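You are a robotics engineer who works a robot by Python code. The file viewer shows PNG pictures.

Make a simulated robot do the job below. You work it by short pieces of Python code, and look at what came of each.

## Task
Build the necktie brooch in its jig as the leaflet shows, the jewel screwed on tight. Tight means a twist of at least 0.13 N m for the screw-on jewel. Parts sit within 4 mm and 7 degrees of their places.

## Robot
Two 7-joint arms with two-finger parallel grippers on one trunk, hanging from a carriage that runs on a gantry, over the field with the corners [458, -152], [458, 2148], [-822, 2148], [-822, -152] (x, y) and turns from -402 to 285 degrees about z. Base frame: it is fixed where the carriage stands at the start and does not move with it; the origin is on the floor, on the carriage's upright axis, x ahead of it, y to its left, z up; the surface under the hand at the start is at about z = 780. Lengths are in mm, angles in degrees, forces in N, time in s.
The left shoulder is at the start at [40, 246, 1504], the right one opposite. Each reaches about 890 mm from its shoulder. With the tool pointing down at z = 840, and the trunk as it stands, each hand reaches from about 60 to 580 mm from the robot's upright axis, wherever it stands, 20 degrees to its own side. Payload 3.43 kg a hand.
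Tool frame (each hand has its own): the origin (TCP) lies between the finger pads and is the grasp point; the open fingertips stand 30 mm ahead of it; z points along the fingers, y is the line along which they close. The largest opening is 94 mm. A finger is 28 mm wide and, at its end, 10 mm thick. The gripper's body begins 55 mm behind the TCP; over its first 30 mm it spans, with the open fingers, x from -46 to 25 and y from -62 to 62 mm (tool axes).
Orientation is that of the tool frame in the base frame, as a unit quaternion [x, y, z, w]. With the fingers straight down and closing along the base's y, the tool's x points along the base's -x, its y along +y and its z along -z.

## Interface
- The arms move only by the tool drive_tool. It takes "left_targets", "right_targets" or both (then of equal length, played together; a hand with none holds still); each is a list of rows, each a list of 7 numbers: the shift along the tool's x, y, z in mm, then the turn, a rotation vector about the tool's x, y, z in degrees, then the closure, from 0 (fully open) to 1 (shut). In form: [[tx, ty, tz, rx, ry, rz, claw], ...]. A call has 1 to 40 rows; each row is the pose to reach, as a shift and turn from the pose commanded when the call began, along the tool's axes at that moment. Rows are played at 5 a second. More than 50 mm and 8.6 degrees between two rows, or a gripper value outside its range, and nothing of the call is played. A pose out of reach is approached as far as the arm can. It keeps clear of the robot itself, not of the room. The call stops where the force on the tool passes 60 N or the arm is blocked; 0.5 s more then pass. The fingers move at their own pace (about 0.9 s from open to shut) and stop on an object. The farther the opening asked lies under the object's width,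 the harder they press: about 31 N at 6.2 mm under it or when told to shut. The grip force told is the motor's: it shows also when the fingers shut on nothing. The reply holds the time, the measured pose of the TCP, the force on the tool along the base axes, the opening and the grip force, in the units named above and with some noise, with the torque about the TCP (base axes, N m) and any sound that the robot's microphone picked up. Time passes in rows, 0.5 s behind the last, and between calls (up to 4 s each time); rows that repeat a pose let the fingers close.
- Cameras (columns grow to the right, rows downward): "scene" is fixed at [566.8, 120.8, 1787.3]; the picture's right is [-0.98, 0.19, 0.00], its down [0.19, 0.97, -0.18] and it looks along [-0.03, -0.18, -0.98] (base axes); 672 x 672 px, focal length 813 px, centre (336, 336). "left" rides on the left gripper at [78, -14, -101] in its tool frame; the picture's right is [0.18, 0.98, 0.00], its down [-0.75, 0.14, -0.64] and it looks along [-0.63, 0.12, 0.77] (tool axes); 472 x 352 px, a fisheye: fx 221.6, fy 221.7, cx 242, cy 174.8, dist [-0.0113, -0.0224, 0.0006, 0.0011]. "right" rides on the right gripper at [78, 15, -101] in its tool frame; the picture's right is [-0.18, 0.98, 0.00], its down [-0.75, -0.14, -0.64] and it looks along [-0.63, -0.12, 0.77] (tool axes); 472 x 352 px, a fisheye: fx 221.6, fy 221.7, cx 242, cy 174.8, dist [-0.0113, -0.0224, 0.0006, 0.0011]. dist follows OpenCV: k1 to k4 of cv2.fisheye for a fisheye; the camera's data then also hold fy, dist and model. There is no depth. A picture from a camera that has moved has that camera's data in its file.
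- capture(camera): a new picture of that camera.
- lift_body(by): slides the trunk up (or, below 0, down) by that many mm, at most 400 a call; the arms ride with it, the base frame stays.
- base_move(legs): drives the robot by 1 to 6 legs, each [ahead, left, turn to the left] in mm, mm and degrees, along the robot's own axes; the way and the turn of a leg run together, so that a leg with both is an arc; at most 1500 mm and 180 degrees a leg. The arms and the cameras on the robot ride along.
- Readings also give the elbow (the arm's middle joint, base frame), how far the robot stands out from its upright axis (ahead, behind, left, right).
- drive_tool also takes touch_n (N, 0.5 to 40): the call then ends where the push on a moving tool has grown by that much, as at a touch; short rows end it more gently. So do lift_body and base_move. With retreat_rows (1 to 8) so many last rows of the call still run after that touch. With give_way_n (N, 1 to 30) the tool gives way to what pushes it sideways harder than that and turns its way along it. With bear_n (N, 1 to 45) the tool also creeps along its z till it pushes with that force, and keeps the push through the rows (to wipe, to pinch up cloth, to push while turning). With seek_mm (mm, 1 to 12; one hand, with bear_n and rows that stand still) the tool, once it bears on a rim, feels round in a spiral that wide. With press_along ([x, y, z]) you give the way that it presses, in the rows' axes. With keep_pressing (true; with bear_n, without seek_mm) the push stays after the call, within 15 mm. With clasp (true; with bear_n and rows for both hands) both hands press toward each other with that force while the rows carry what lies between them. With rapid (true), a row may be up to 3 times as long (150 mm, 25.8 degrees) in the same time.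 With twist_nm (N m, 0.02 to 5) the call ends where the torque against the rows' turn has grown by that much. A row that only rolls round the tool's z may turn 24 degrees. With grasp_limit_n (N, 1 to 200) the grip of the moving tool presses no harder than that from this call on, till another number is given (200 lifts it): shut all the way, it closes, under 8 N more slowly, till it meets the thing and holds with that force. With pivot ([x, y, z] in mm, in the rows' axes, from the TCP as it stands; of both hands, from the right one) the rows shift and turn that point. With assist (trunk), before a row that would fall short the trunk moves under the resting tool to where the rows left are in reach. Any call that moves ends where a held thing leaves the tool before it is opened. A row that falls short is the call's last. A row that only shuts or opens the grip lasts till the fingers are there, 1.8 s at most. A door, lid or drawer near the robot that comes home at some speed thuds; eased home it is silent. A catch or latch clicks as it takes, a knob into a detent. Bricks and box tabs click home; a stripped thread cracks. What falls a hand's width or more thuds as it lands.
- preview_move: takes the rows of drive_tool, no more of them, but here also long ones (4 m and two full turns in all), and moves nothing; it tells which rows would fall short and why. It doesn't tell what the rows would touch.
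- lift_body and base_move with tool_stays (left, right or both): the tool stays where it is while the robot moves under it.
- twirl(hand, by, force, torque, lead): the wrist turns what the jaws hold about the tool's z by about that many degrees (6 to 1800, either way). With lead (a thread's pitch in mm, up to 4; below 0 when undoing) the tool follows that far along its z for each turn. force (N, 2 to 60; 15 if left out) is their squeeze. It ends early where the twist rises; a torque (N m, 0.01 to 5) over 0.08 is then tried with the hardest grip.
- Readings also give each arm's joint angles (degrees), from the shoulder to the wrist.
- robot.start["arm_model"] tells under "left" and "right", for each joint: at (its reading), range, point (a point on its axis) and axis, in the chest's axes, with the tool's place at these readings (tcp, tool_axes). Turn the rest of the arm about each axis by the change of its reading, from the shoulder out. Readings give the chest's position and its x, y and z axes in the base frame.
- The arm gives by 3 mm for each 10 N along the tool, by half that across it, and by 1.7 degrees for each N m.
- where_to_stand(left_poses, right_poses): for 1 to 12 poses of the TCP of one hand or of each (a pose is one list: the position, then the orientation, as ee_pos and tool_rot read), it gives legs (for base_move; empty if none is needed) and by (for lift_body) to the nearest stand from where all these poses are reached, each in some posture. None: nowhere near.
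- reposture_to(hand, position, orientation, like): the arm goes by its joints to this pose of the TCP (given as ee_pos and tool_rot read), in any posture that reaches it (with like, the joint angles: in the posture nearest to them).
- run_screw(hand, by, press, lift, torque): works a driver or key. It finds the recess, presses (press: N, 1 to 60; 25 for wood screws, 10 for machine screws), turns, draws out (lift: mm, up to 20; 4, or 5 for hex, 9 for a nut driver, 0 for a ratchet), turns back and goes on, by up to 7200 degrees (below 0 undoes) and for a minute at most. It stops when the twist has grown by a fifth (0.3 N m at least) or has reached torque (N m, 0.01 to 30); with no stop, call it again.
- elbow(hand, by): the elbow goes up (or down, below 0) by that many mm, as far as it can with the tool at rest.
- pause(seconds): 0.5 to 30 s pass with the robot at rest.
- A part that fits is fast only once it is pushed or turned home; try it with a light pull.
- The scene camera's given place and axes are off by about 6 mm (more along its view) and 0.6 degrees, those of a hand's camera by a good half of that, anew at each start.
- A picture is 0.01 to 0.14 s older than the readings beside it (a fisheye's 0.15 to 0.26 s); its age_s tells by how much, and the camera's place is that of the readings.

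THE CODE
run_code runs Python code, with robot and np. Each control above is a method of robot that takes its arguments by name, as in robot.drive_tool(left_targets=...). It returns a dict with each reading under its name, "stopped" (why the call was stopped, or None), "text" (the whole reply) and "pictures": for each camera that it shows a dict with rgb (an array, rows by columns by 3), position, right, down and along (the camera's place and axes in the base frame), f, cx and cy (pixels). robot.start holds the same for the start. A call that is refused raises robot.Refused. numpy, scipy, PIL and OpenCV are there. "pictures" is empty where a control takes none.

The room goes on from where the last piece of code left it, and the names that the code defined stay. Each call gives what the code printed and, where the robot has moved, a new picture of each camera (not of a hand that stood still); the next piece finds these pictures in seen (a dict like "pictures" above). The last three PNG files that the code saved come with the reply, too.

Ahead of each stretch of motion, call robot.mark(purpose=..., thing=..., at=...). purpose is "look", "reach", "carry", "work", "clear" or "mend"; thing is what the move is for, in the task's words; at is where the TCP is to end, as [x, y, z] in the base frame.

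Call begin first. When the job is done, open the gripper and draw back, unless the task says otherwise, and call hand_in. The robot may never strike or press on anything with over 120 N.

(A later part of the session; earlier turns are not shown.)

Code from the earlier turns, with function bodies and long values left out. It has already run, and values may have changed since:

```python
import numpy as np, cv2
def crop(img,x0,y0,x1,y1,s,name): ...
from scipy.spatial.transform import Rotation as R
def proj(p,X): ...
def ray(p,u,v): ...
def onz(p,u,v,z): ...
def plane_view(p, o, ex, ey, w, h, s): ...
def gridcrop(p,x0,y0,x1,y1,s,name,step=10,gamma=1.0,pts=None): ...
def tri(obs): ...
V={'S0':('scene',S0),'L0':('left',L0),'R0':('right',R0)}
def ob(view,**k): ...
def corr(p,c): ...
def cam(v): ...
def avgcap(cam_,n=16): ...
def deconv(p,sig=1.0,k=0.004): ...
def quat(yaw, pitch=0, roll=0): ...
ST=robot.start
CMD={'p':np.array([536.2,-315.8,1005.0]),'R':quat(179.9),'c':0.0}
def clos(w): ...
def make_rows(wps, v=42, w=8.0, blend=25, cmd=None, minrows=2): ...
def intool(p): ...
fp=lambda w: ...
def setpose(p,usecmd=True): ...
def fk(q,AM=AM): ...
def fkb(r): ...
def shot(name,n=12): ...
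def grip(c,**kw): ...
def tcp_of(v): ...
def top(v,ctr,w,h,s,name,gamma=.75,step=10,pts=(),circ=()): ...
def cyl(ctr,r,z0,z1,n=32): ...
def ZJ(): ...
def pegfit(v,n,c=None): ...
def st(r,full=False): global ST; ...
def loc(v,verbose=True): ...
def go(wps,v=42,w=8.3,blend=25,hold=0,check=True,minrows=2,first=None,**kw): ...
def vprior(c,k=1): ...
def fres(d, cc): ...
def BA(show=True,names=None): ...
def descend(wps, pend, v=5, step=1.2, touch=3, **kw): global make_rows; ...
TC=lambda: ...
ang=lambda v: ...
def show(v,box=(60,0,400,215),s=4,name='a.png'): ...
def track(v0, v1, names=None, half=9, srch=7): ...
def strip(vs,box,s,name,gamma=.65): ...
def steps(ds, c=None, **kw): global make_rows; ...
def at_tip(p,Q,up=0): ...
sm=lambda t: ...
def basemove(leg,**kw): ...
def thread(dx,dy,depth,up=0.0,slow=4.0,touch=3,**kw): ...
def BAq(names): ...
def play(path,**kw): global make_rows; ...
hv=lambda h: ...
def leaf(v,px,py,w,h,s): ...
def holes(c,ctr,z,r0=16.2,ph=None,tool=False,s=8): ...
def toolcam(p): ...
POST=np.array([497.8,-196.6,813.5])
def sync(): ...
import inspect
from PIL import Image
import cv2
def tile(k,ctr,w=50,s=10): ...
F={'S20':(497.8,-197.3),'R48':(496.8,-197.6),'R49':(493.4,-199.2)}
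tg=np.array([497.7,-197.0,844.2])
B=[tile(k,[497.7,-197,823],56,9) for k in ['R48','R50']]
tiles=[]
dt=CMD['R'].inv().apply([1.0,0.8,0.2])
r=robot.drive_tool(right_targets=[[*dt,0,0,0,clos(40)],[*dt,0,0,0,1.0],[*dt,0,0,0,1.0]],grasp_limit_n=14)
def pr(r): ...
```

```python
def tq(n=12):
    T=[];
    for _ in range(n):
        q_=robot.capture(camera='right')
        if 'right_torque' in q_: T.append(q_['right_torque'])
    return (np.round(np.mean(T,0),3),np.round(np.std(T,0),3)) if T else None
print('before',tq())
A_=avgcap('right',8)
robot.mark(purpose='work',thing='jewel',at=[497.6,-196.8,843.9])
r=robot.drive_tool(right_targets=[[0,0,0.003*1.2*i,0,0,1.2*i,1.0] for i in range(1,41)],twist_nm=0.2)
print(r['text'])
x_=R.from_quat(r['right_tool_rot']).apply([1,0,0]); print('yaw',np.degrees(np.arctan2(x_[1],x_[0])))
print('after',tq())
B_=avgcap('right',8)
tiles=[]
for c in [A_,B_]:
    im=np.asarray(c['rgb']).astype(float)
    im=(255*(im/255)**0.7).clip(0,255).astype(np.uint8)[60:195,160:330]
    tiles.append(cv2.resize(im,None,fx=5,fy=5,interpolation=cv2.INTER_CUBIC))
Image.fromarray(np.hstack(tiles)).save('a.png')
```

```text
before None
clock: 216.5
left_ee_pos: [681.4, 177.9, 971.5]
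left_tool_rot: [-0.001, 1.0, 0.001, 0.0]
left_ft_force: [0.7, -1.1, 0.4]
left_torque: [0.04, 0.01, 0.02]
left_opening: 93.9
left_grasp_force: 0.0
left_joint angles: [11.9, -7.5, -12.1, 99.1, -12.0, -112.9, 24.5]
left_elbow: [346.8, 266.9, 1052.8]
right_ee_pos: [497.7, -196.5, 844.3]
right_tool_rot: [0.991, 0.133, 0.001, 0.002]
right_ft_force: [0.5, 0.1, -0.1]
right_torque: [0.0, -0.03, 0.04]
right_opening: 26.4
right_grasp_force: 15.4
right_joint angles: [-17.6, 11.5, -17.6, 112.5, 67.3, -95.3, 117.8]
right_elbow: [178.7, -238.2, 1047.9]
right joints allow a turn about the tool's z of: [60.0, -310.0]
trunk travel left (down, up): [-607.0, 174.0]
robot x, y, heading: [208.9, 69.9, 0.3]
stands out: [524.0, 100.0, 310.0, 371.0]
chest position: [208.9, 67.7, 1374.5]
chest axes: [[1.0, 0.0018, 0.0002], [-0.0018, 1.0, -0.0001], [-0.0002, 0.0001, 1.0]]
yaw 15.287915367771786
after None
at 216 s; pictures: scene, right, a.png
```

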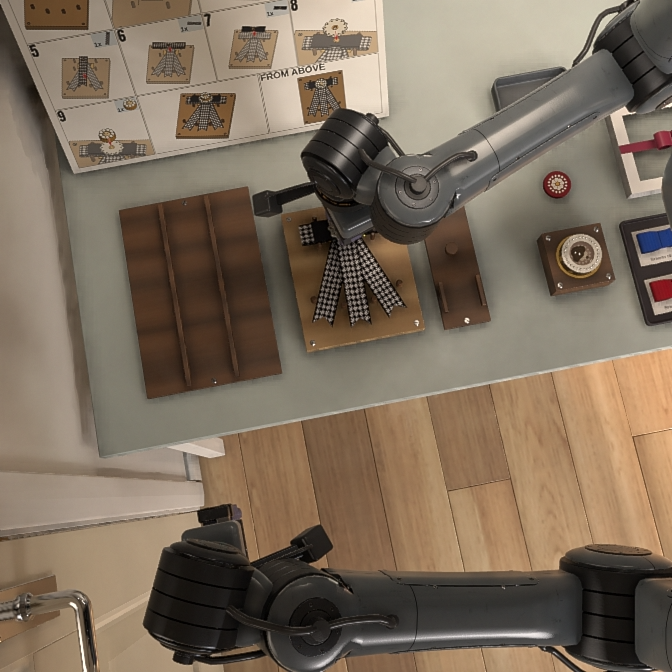

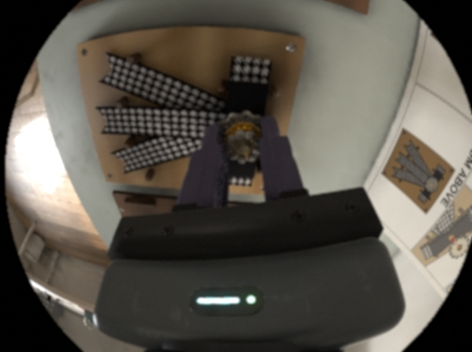

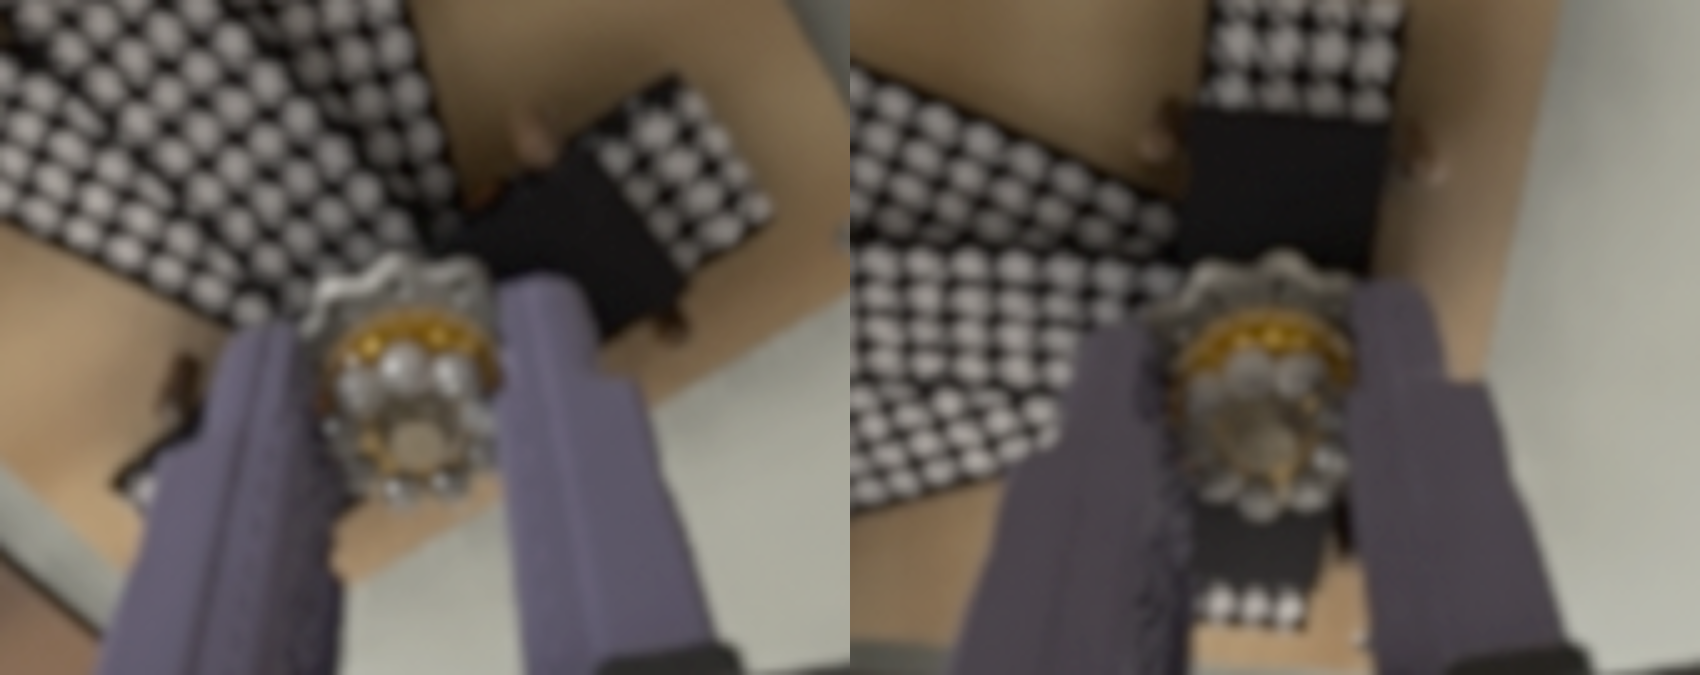

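```python
ST.clear(); ST.update(r)
CMD['R']=CMD['R']*R.from_rotvec([0,0,48],degrees=True); CMD['p']=CMD['p']+[0,0,-0.144]
R51=shot('R51')
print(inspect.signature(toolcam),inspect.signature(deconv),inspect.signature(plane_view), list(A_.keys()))
def dc(c):
    try:
        o=deconv(c)
        return o['rgb'] if isinstance(o,dict) else o
    except Exception as e:
        print('dc',e); return c['rgb']
tiles=[]
for im in [dc(A_),cam('R51')['rgb']]:
    im=np.asarray(im).astype(float)[105:175,207:277]
    im=(255*(im/np.percentile(im,99.5)).clip(0,1)**0.8).astype(np.uint8)
    tiles.append(cv2.resize(im,None,fx=11,fy=11,interpolation=cv2.INTER_CUBIC))
Image.fromarray(np.hstack(tiles)).save('a.png')
```

```text
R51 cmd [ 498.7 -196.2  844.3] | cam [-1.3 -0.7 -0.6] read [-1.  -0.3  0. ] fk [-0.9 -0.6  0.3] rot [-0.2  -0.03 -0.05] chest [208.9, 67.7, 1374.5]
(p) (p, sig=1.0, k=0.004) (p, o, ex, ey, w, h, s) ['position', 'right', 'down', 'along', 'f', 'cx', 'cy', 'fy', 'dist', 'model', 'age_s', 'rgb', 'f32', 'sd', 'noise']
at 216 s; pictures: a.png
```

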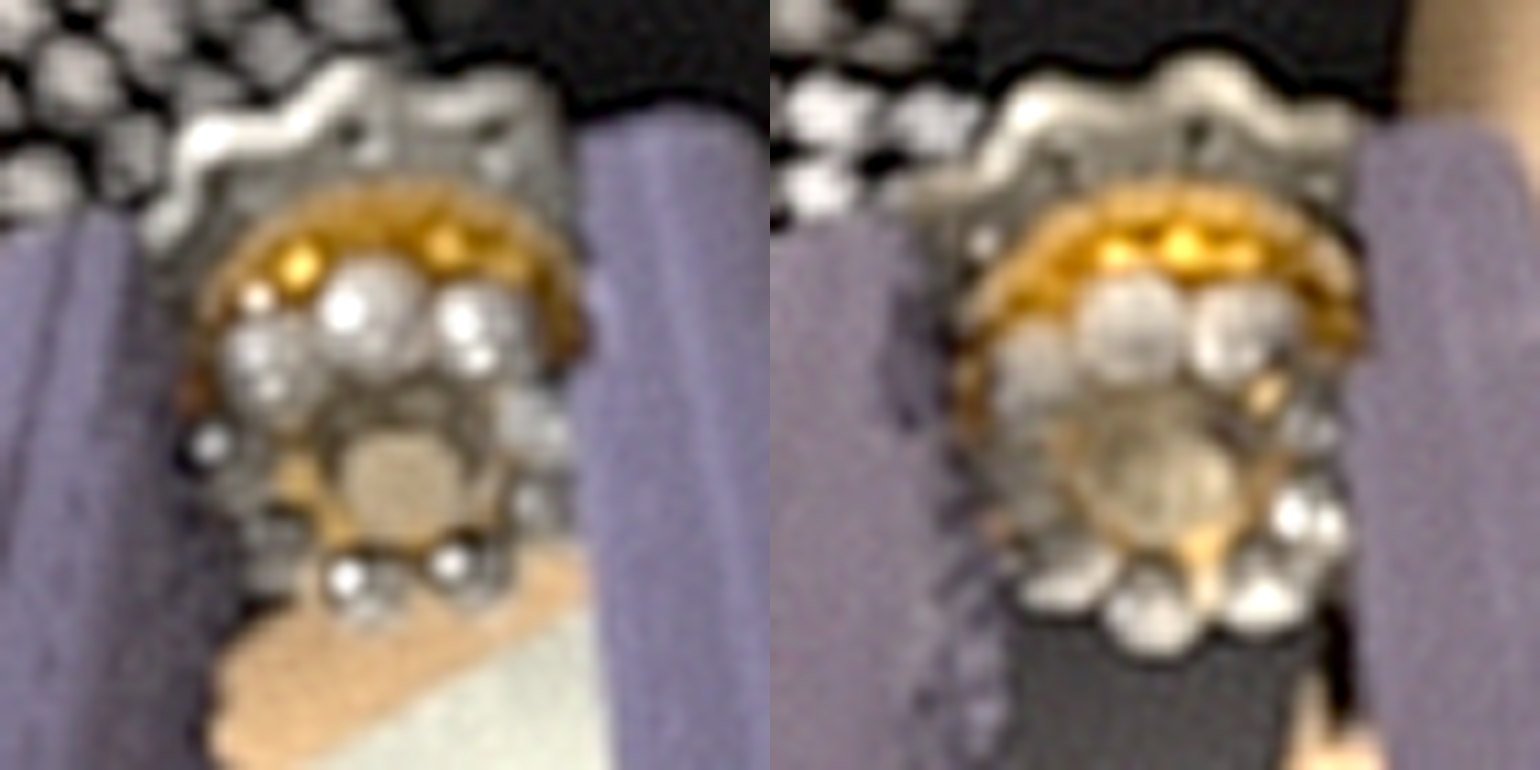

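```python
rows=[[0,0,0,0,0,0,1.0]]+[[0,0,0.003*1.45*i,0,0,1.45*i,1.0] for i in range(1,40)]
pv=robot.preview_move(right_targets=rows); print(pv['text'] if 'text' in pv else pv)
r=robot.drive_tool(right_targets=rows,twist_nm=0.18,grasp_limit_n=30)
print('\n'.join(l for l in r['text'].split('\n') if not l.startswith('left')))
def yawof(r):
    x_=R.from_quat(r['right_tool_rot']).apply([1,0,0]); return np.degrees(np.arctan2(x_[1],x_[0]))
print('yaw',yawof(r))
ST.clear(); ST.update(r)
CMD['R']=R.from_quat(r['right_tool_rot'])
R52=shot('R52')
tiles=[]
for im in [cam('R51')['rgb'],cam('R52')['rgb']]:
    im=np.asarray(im).astype(float)[105:175,207:277]
    im=(255*(im/np.percentile(im,99.5)).clip(0,1)**0.8).astype(np.uint8)
    tiles.append(cv2.resize(im,None,fx=11,fy=11,interpolation=cv2.INTER_CUBIC))
Image.fromarray(np.hstack(tiles)).save('a.png')
```

```text
every row is in reach
clock: 220.3
right_ee_pos: [498.1, -197.0, 844.0]
right_tool_rot: [1.0, 0.024, 0.002, 0.003]
right_ft_force: [0.6, -0.6, -0.1]
right_torque: [-0.04, 0.02, -0.04]
right_opening: 25.4
right_grasp_force: 28.6
right_joint angles: [-17.1, 11.8, -18.0, 112.0, 69.0, -95.5, 129.1]
right_elbow: [180.0, -234.1, 1045.6]
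right joints allow a turn about the tool's z of: [50.0, -320.0]
trunk travel left (down, up): [-608.0, 173.0]
robot x, y, heading: [208.9, 69.9, 0.3]
stands out: [523.0, 97.0, 310.0, 373.0]
chest position: [208.7, 67.7, 1374.1]
chest axes: [[1.0, 0.0017, 0.0], [-0.0017, 1.0, -0.0001], [0.0, 0.0001, 1.0]]
stopped in row 12 (right hand): the torque grew by the amount asked; the commanded pose is now the measured one
yaw 2.7503421846433764
R52 cmd [ 498.7 -196.2  844.3] | cam [-0.6 -0.1 -0.2] read [-0.6 -0.8 -0.3] fk [-0.6 -1.8 -1. ] rot [0.04 0.08 0.05] chest [208.7, 67.7, 1374.1]
at 220 s; pictures: scene, right, a.png
```

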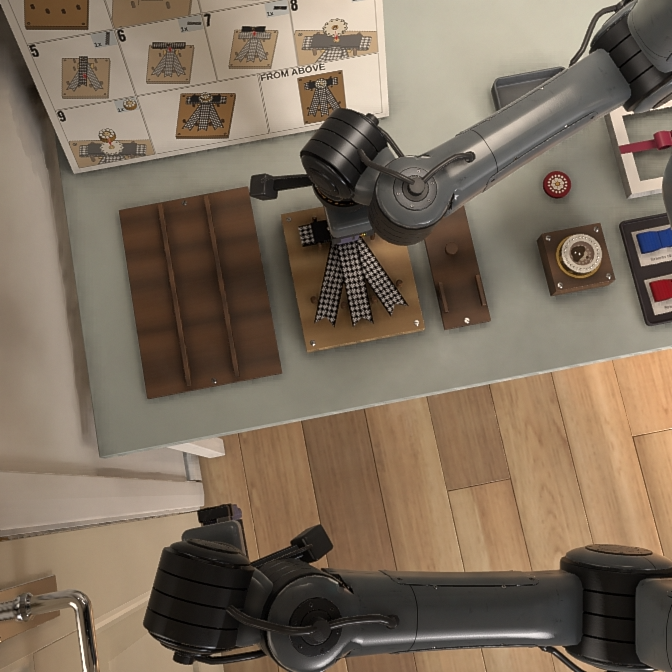

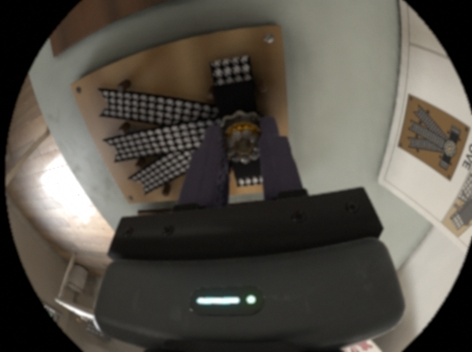

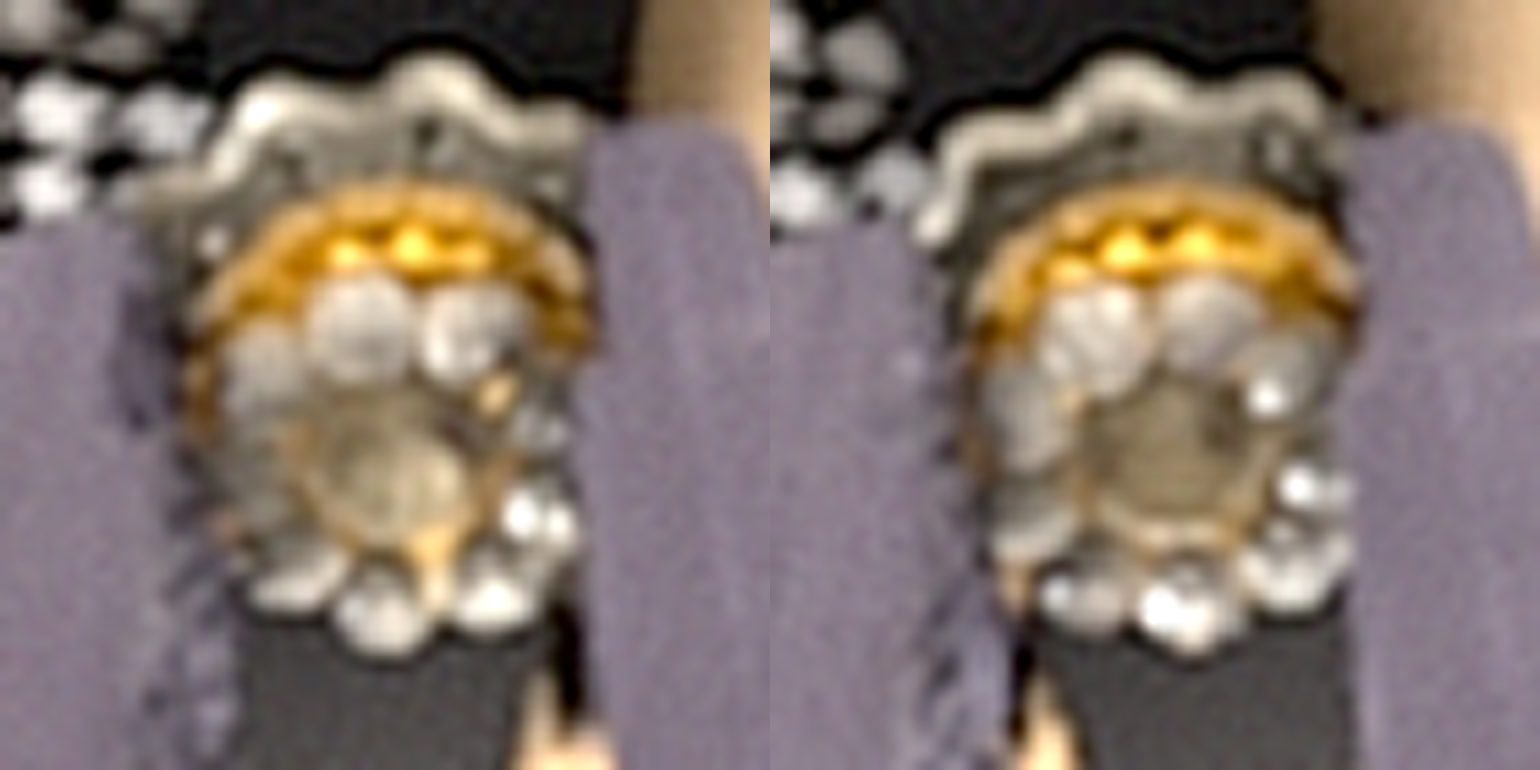

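```python
CMD['p']=np.array(ST['right_ee_pos'],float); CMD['R']=R.from_quat(ST['right_tool_rot']); CMD['c']=1.0
end=np.array([385.,-245.,935.])
robot.mark(purpose='clear',thing='jewel on the finished brooch',at=end.tolist())
Ri=CMD['R'].inv()
D=end-CMD['p']
W=[([0,0,0],clos(42)),([0,0,14],clos(52)),([-2,-1,40],clos(66)),([-20,-9,64],clos(82)),([-54,-23,80],0.0),([-90,-38,88],0.0),(D,0.0)]
rows=[[*Ri.apply(np.array(d,float)),0,0,0,float(c_)] for d,c_ in W]
pv=robot.preview_move(right_targets=rows); print(pv['text'])
r=robot.drive_tool(right_targets=rows)
print('\n'.join(l for l in r['text'].split('\n') if not l.startswith('left')))
ST.clear(); ST.update(r); CMD['p']=end.copy(); CMD['c']=0.0
V['S21']=('scene',avgcap('scene',24))
print(holes(cam('S21'),POST[:2],807))
top('S21',[POST[0],POST[1]+45,800],170,170,6,'a.png')
B=[tile(k,[497.7,-197,821],56,12) for k in ['S20','S21']]
Image.fromarray(np.hstack(B)).save('t.png')
Image.fromarray(np.hstack([np.asarray(cam('S0')['rgb']).astype(np.uint8),np.asarray(cam('S21')['rgb']).astype(np.uint8)])).save('b.png')
```

```text
every row is in reach
clock: 222.8
right_ee_pos: [384.3, -246.8, 935.2]
right_tool_rot: [1.0, 0.025, 0.002, 0.002]
right_ft_force: [-1.5, -0.1, 0.4]
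right_torque: [0.01, 0.0, -0.01]
right_opening: 93.9
right_grasp_force: 0.0
right_joint angles: [-41.0, 25.1, -11.8, 140.1, 68.6, -100.8, 134.7]
right_elbow: [69.9, -315.9, 1120.5]
right joints allow a turn about the tool's z of: [30.0, -310.0]
trunk travel left (down, up): [-608.0, 173.0]
robot x, y, heading: [208.9, 69.9, 0.3]
stands out: [523.0, 219.0, 310.0, 455.0]
chest position: [208.5, 67.8, 1374.2]
chest axes: [[1.0, 0.0018, -0.0001], [-0.0018, 1.0, 0.0], [0.0001, 0.0, 1.0]]
(array([ 497.63, -196.79]), np.float64(16.054), np.float64(2.5), np.float64(0.46))
at 223 s; pictures: scene, right, a.png, t.png, b.png
```

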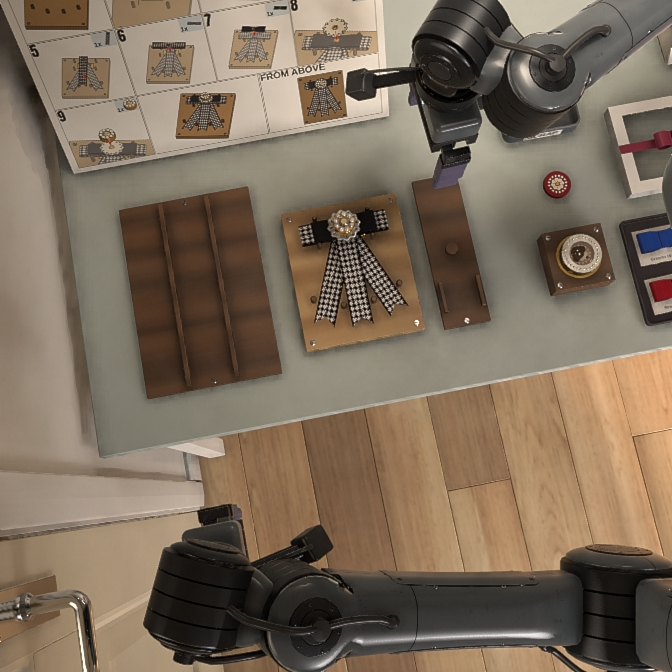

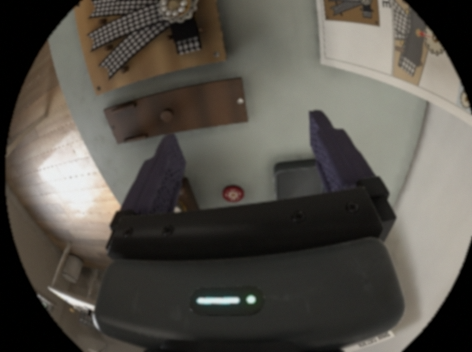

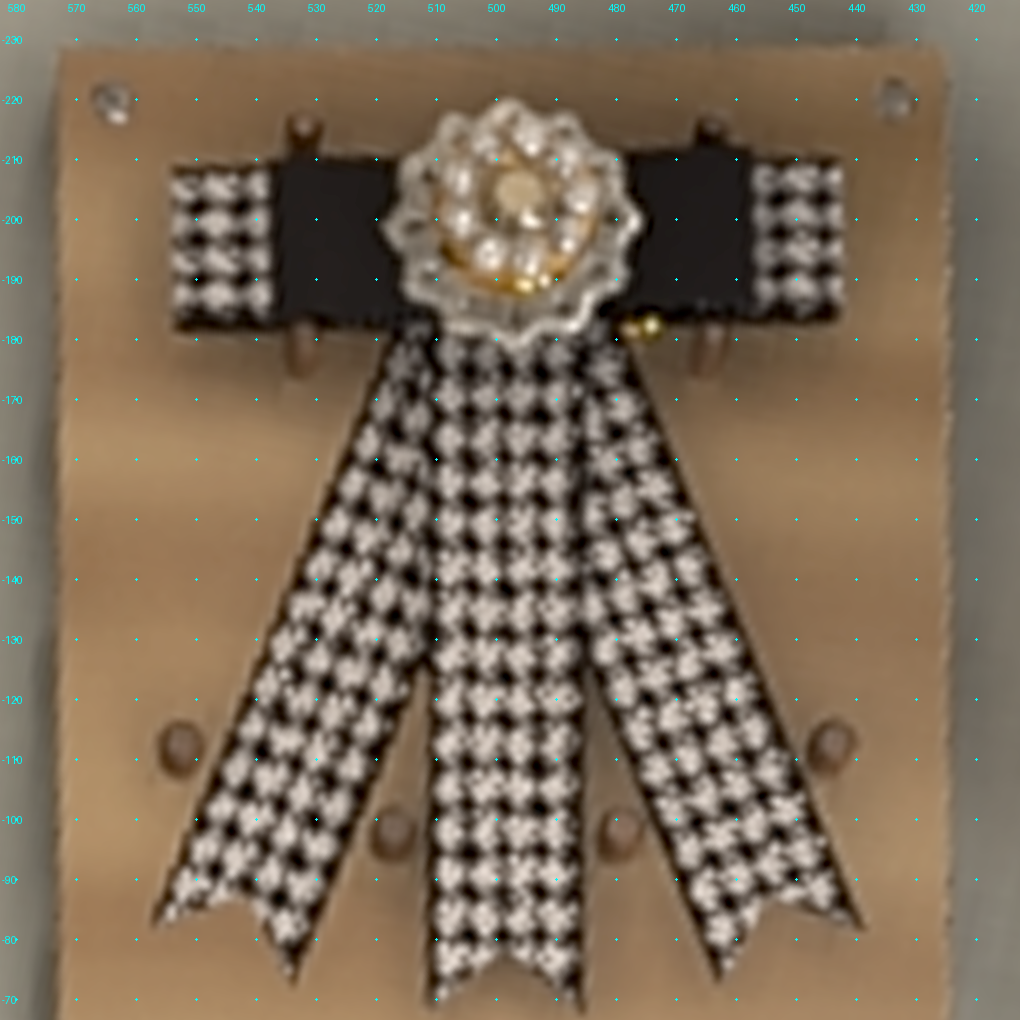

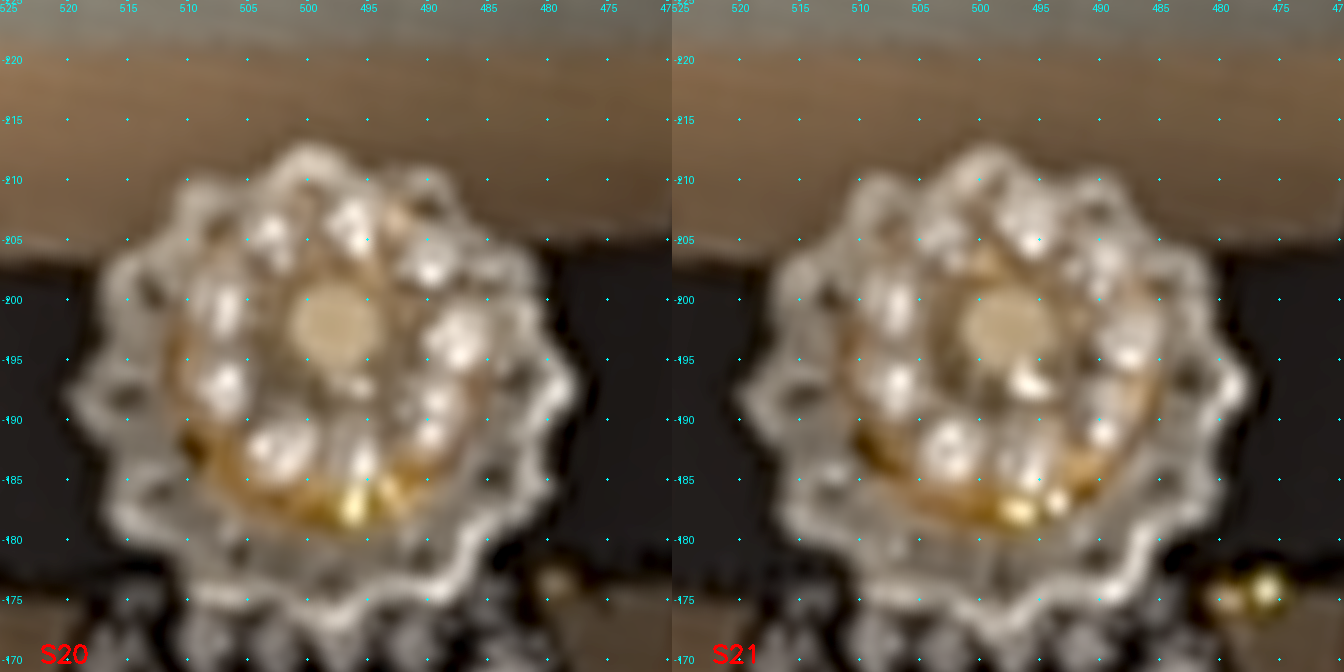

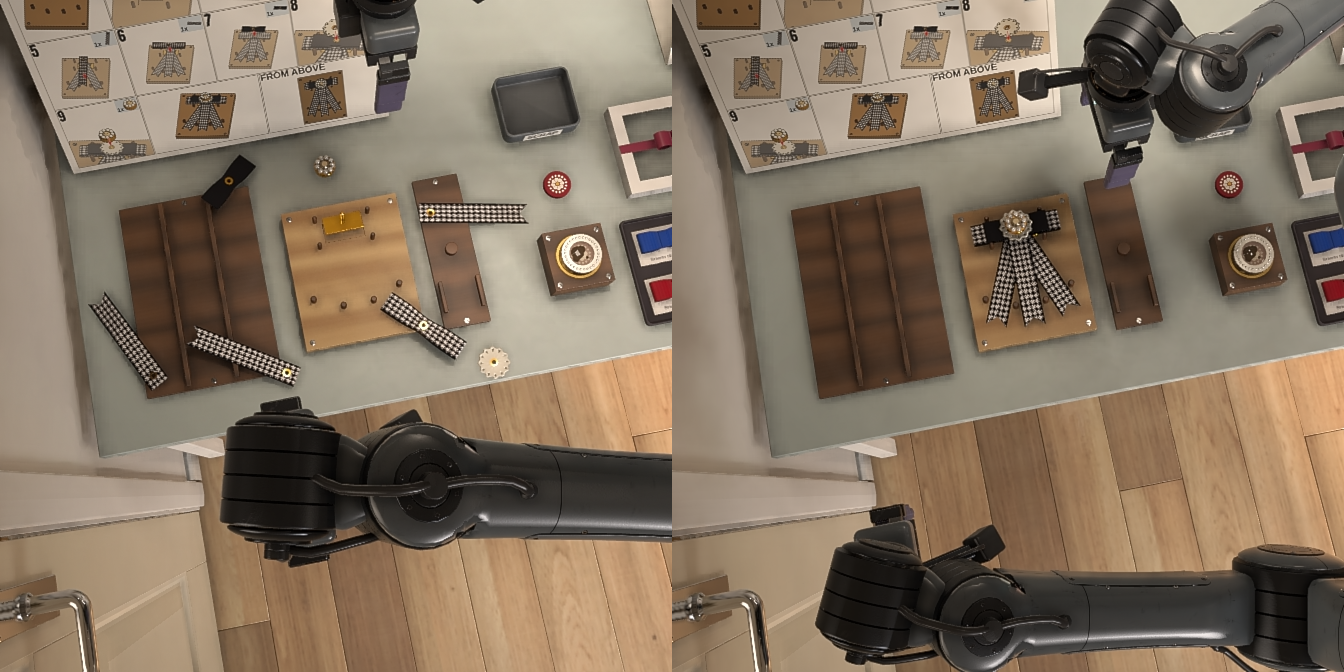

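Request:
hand_in()

```text
Handed in.
```

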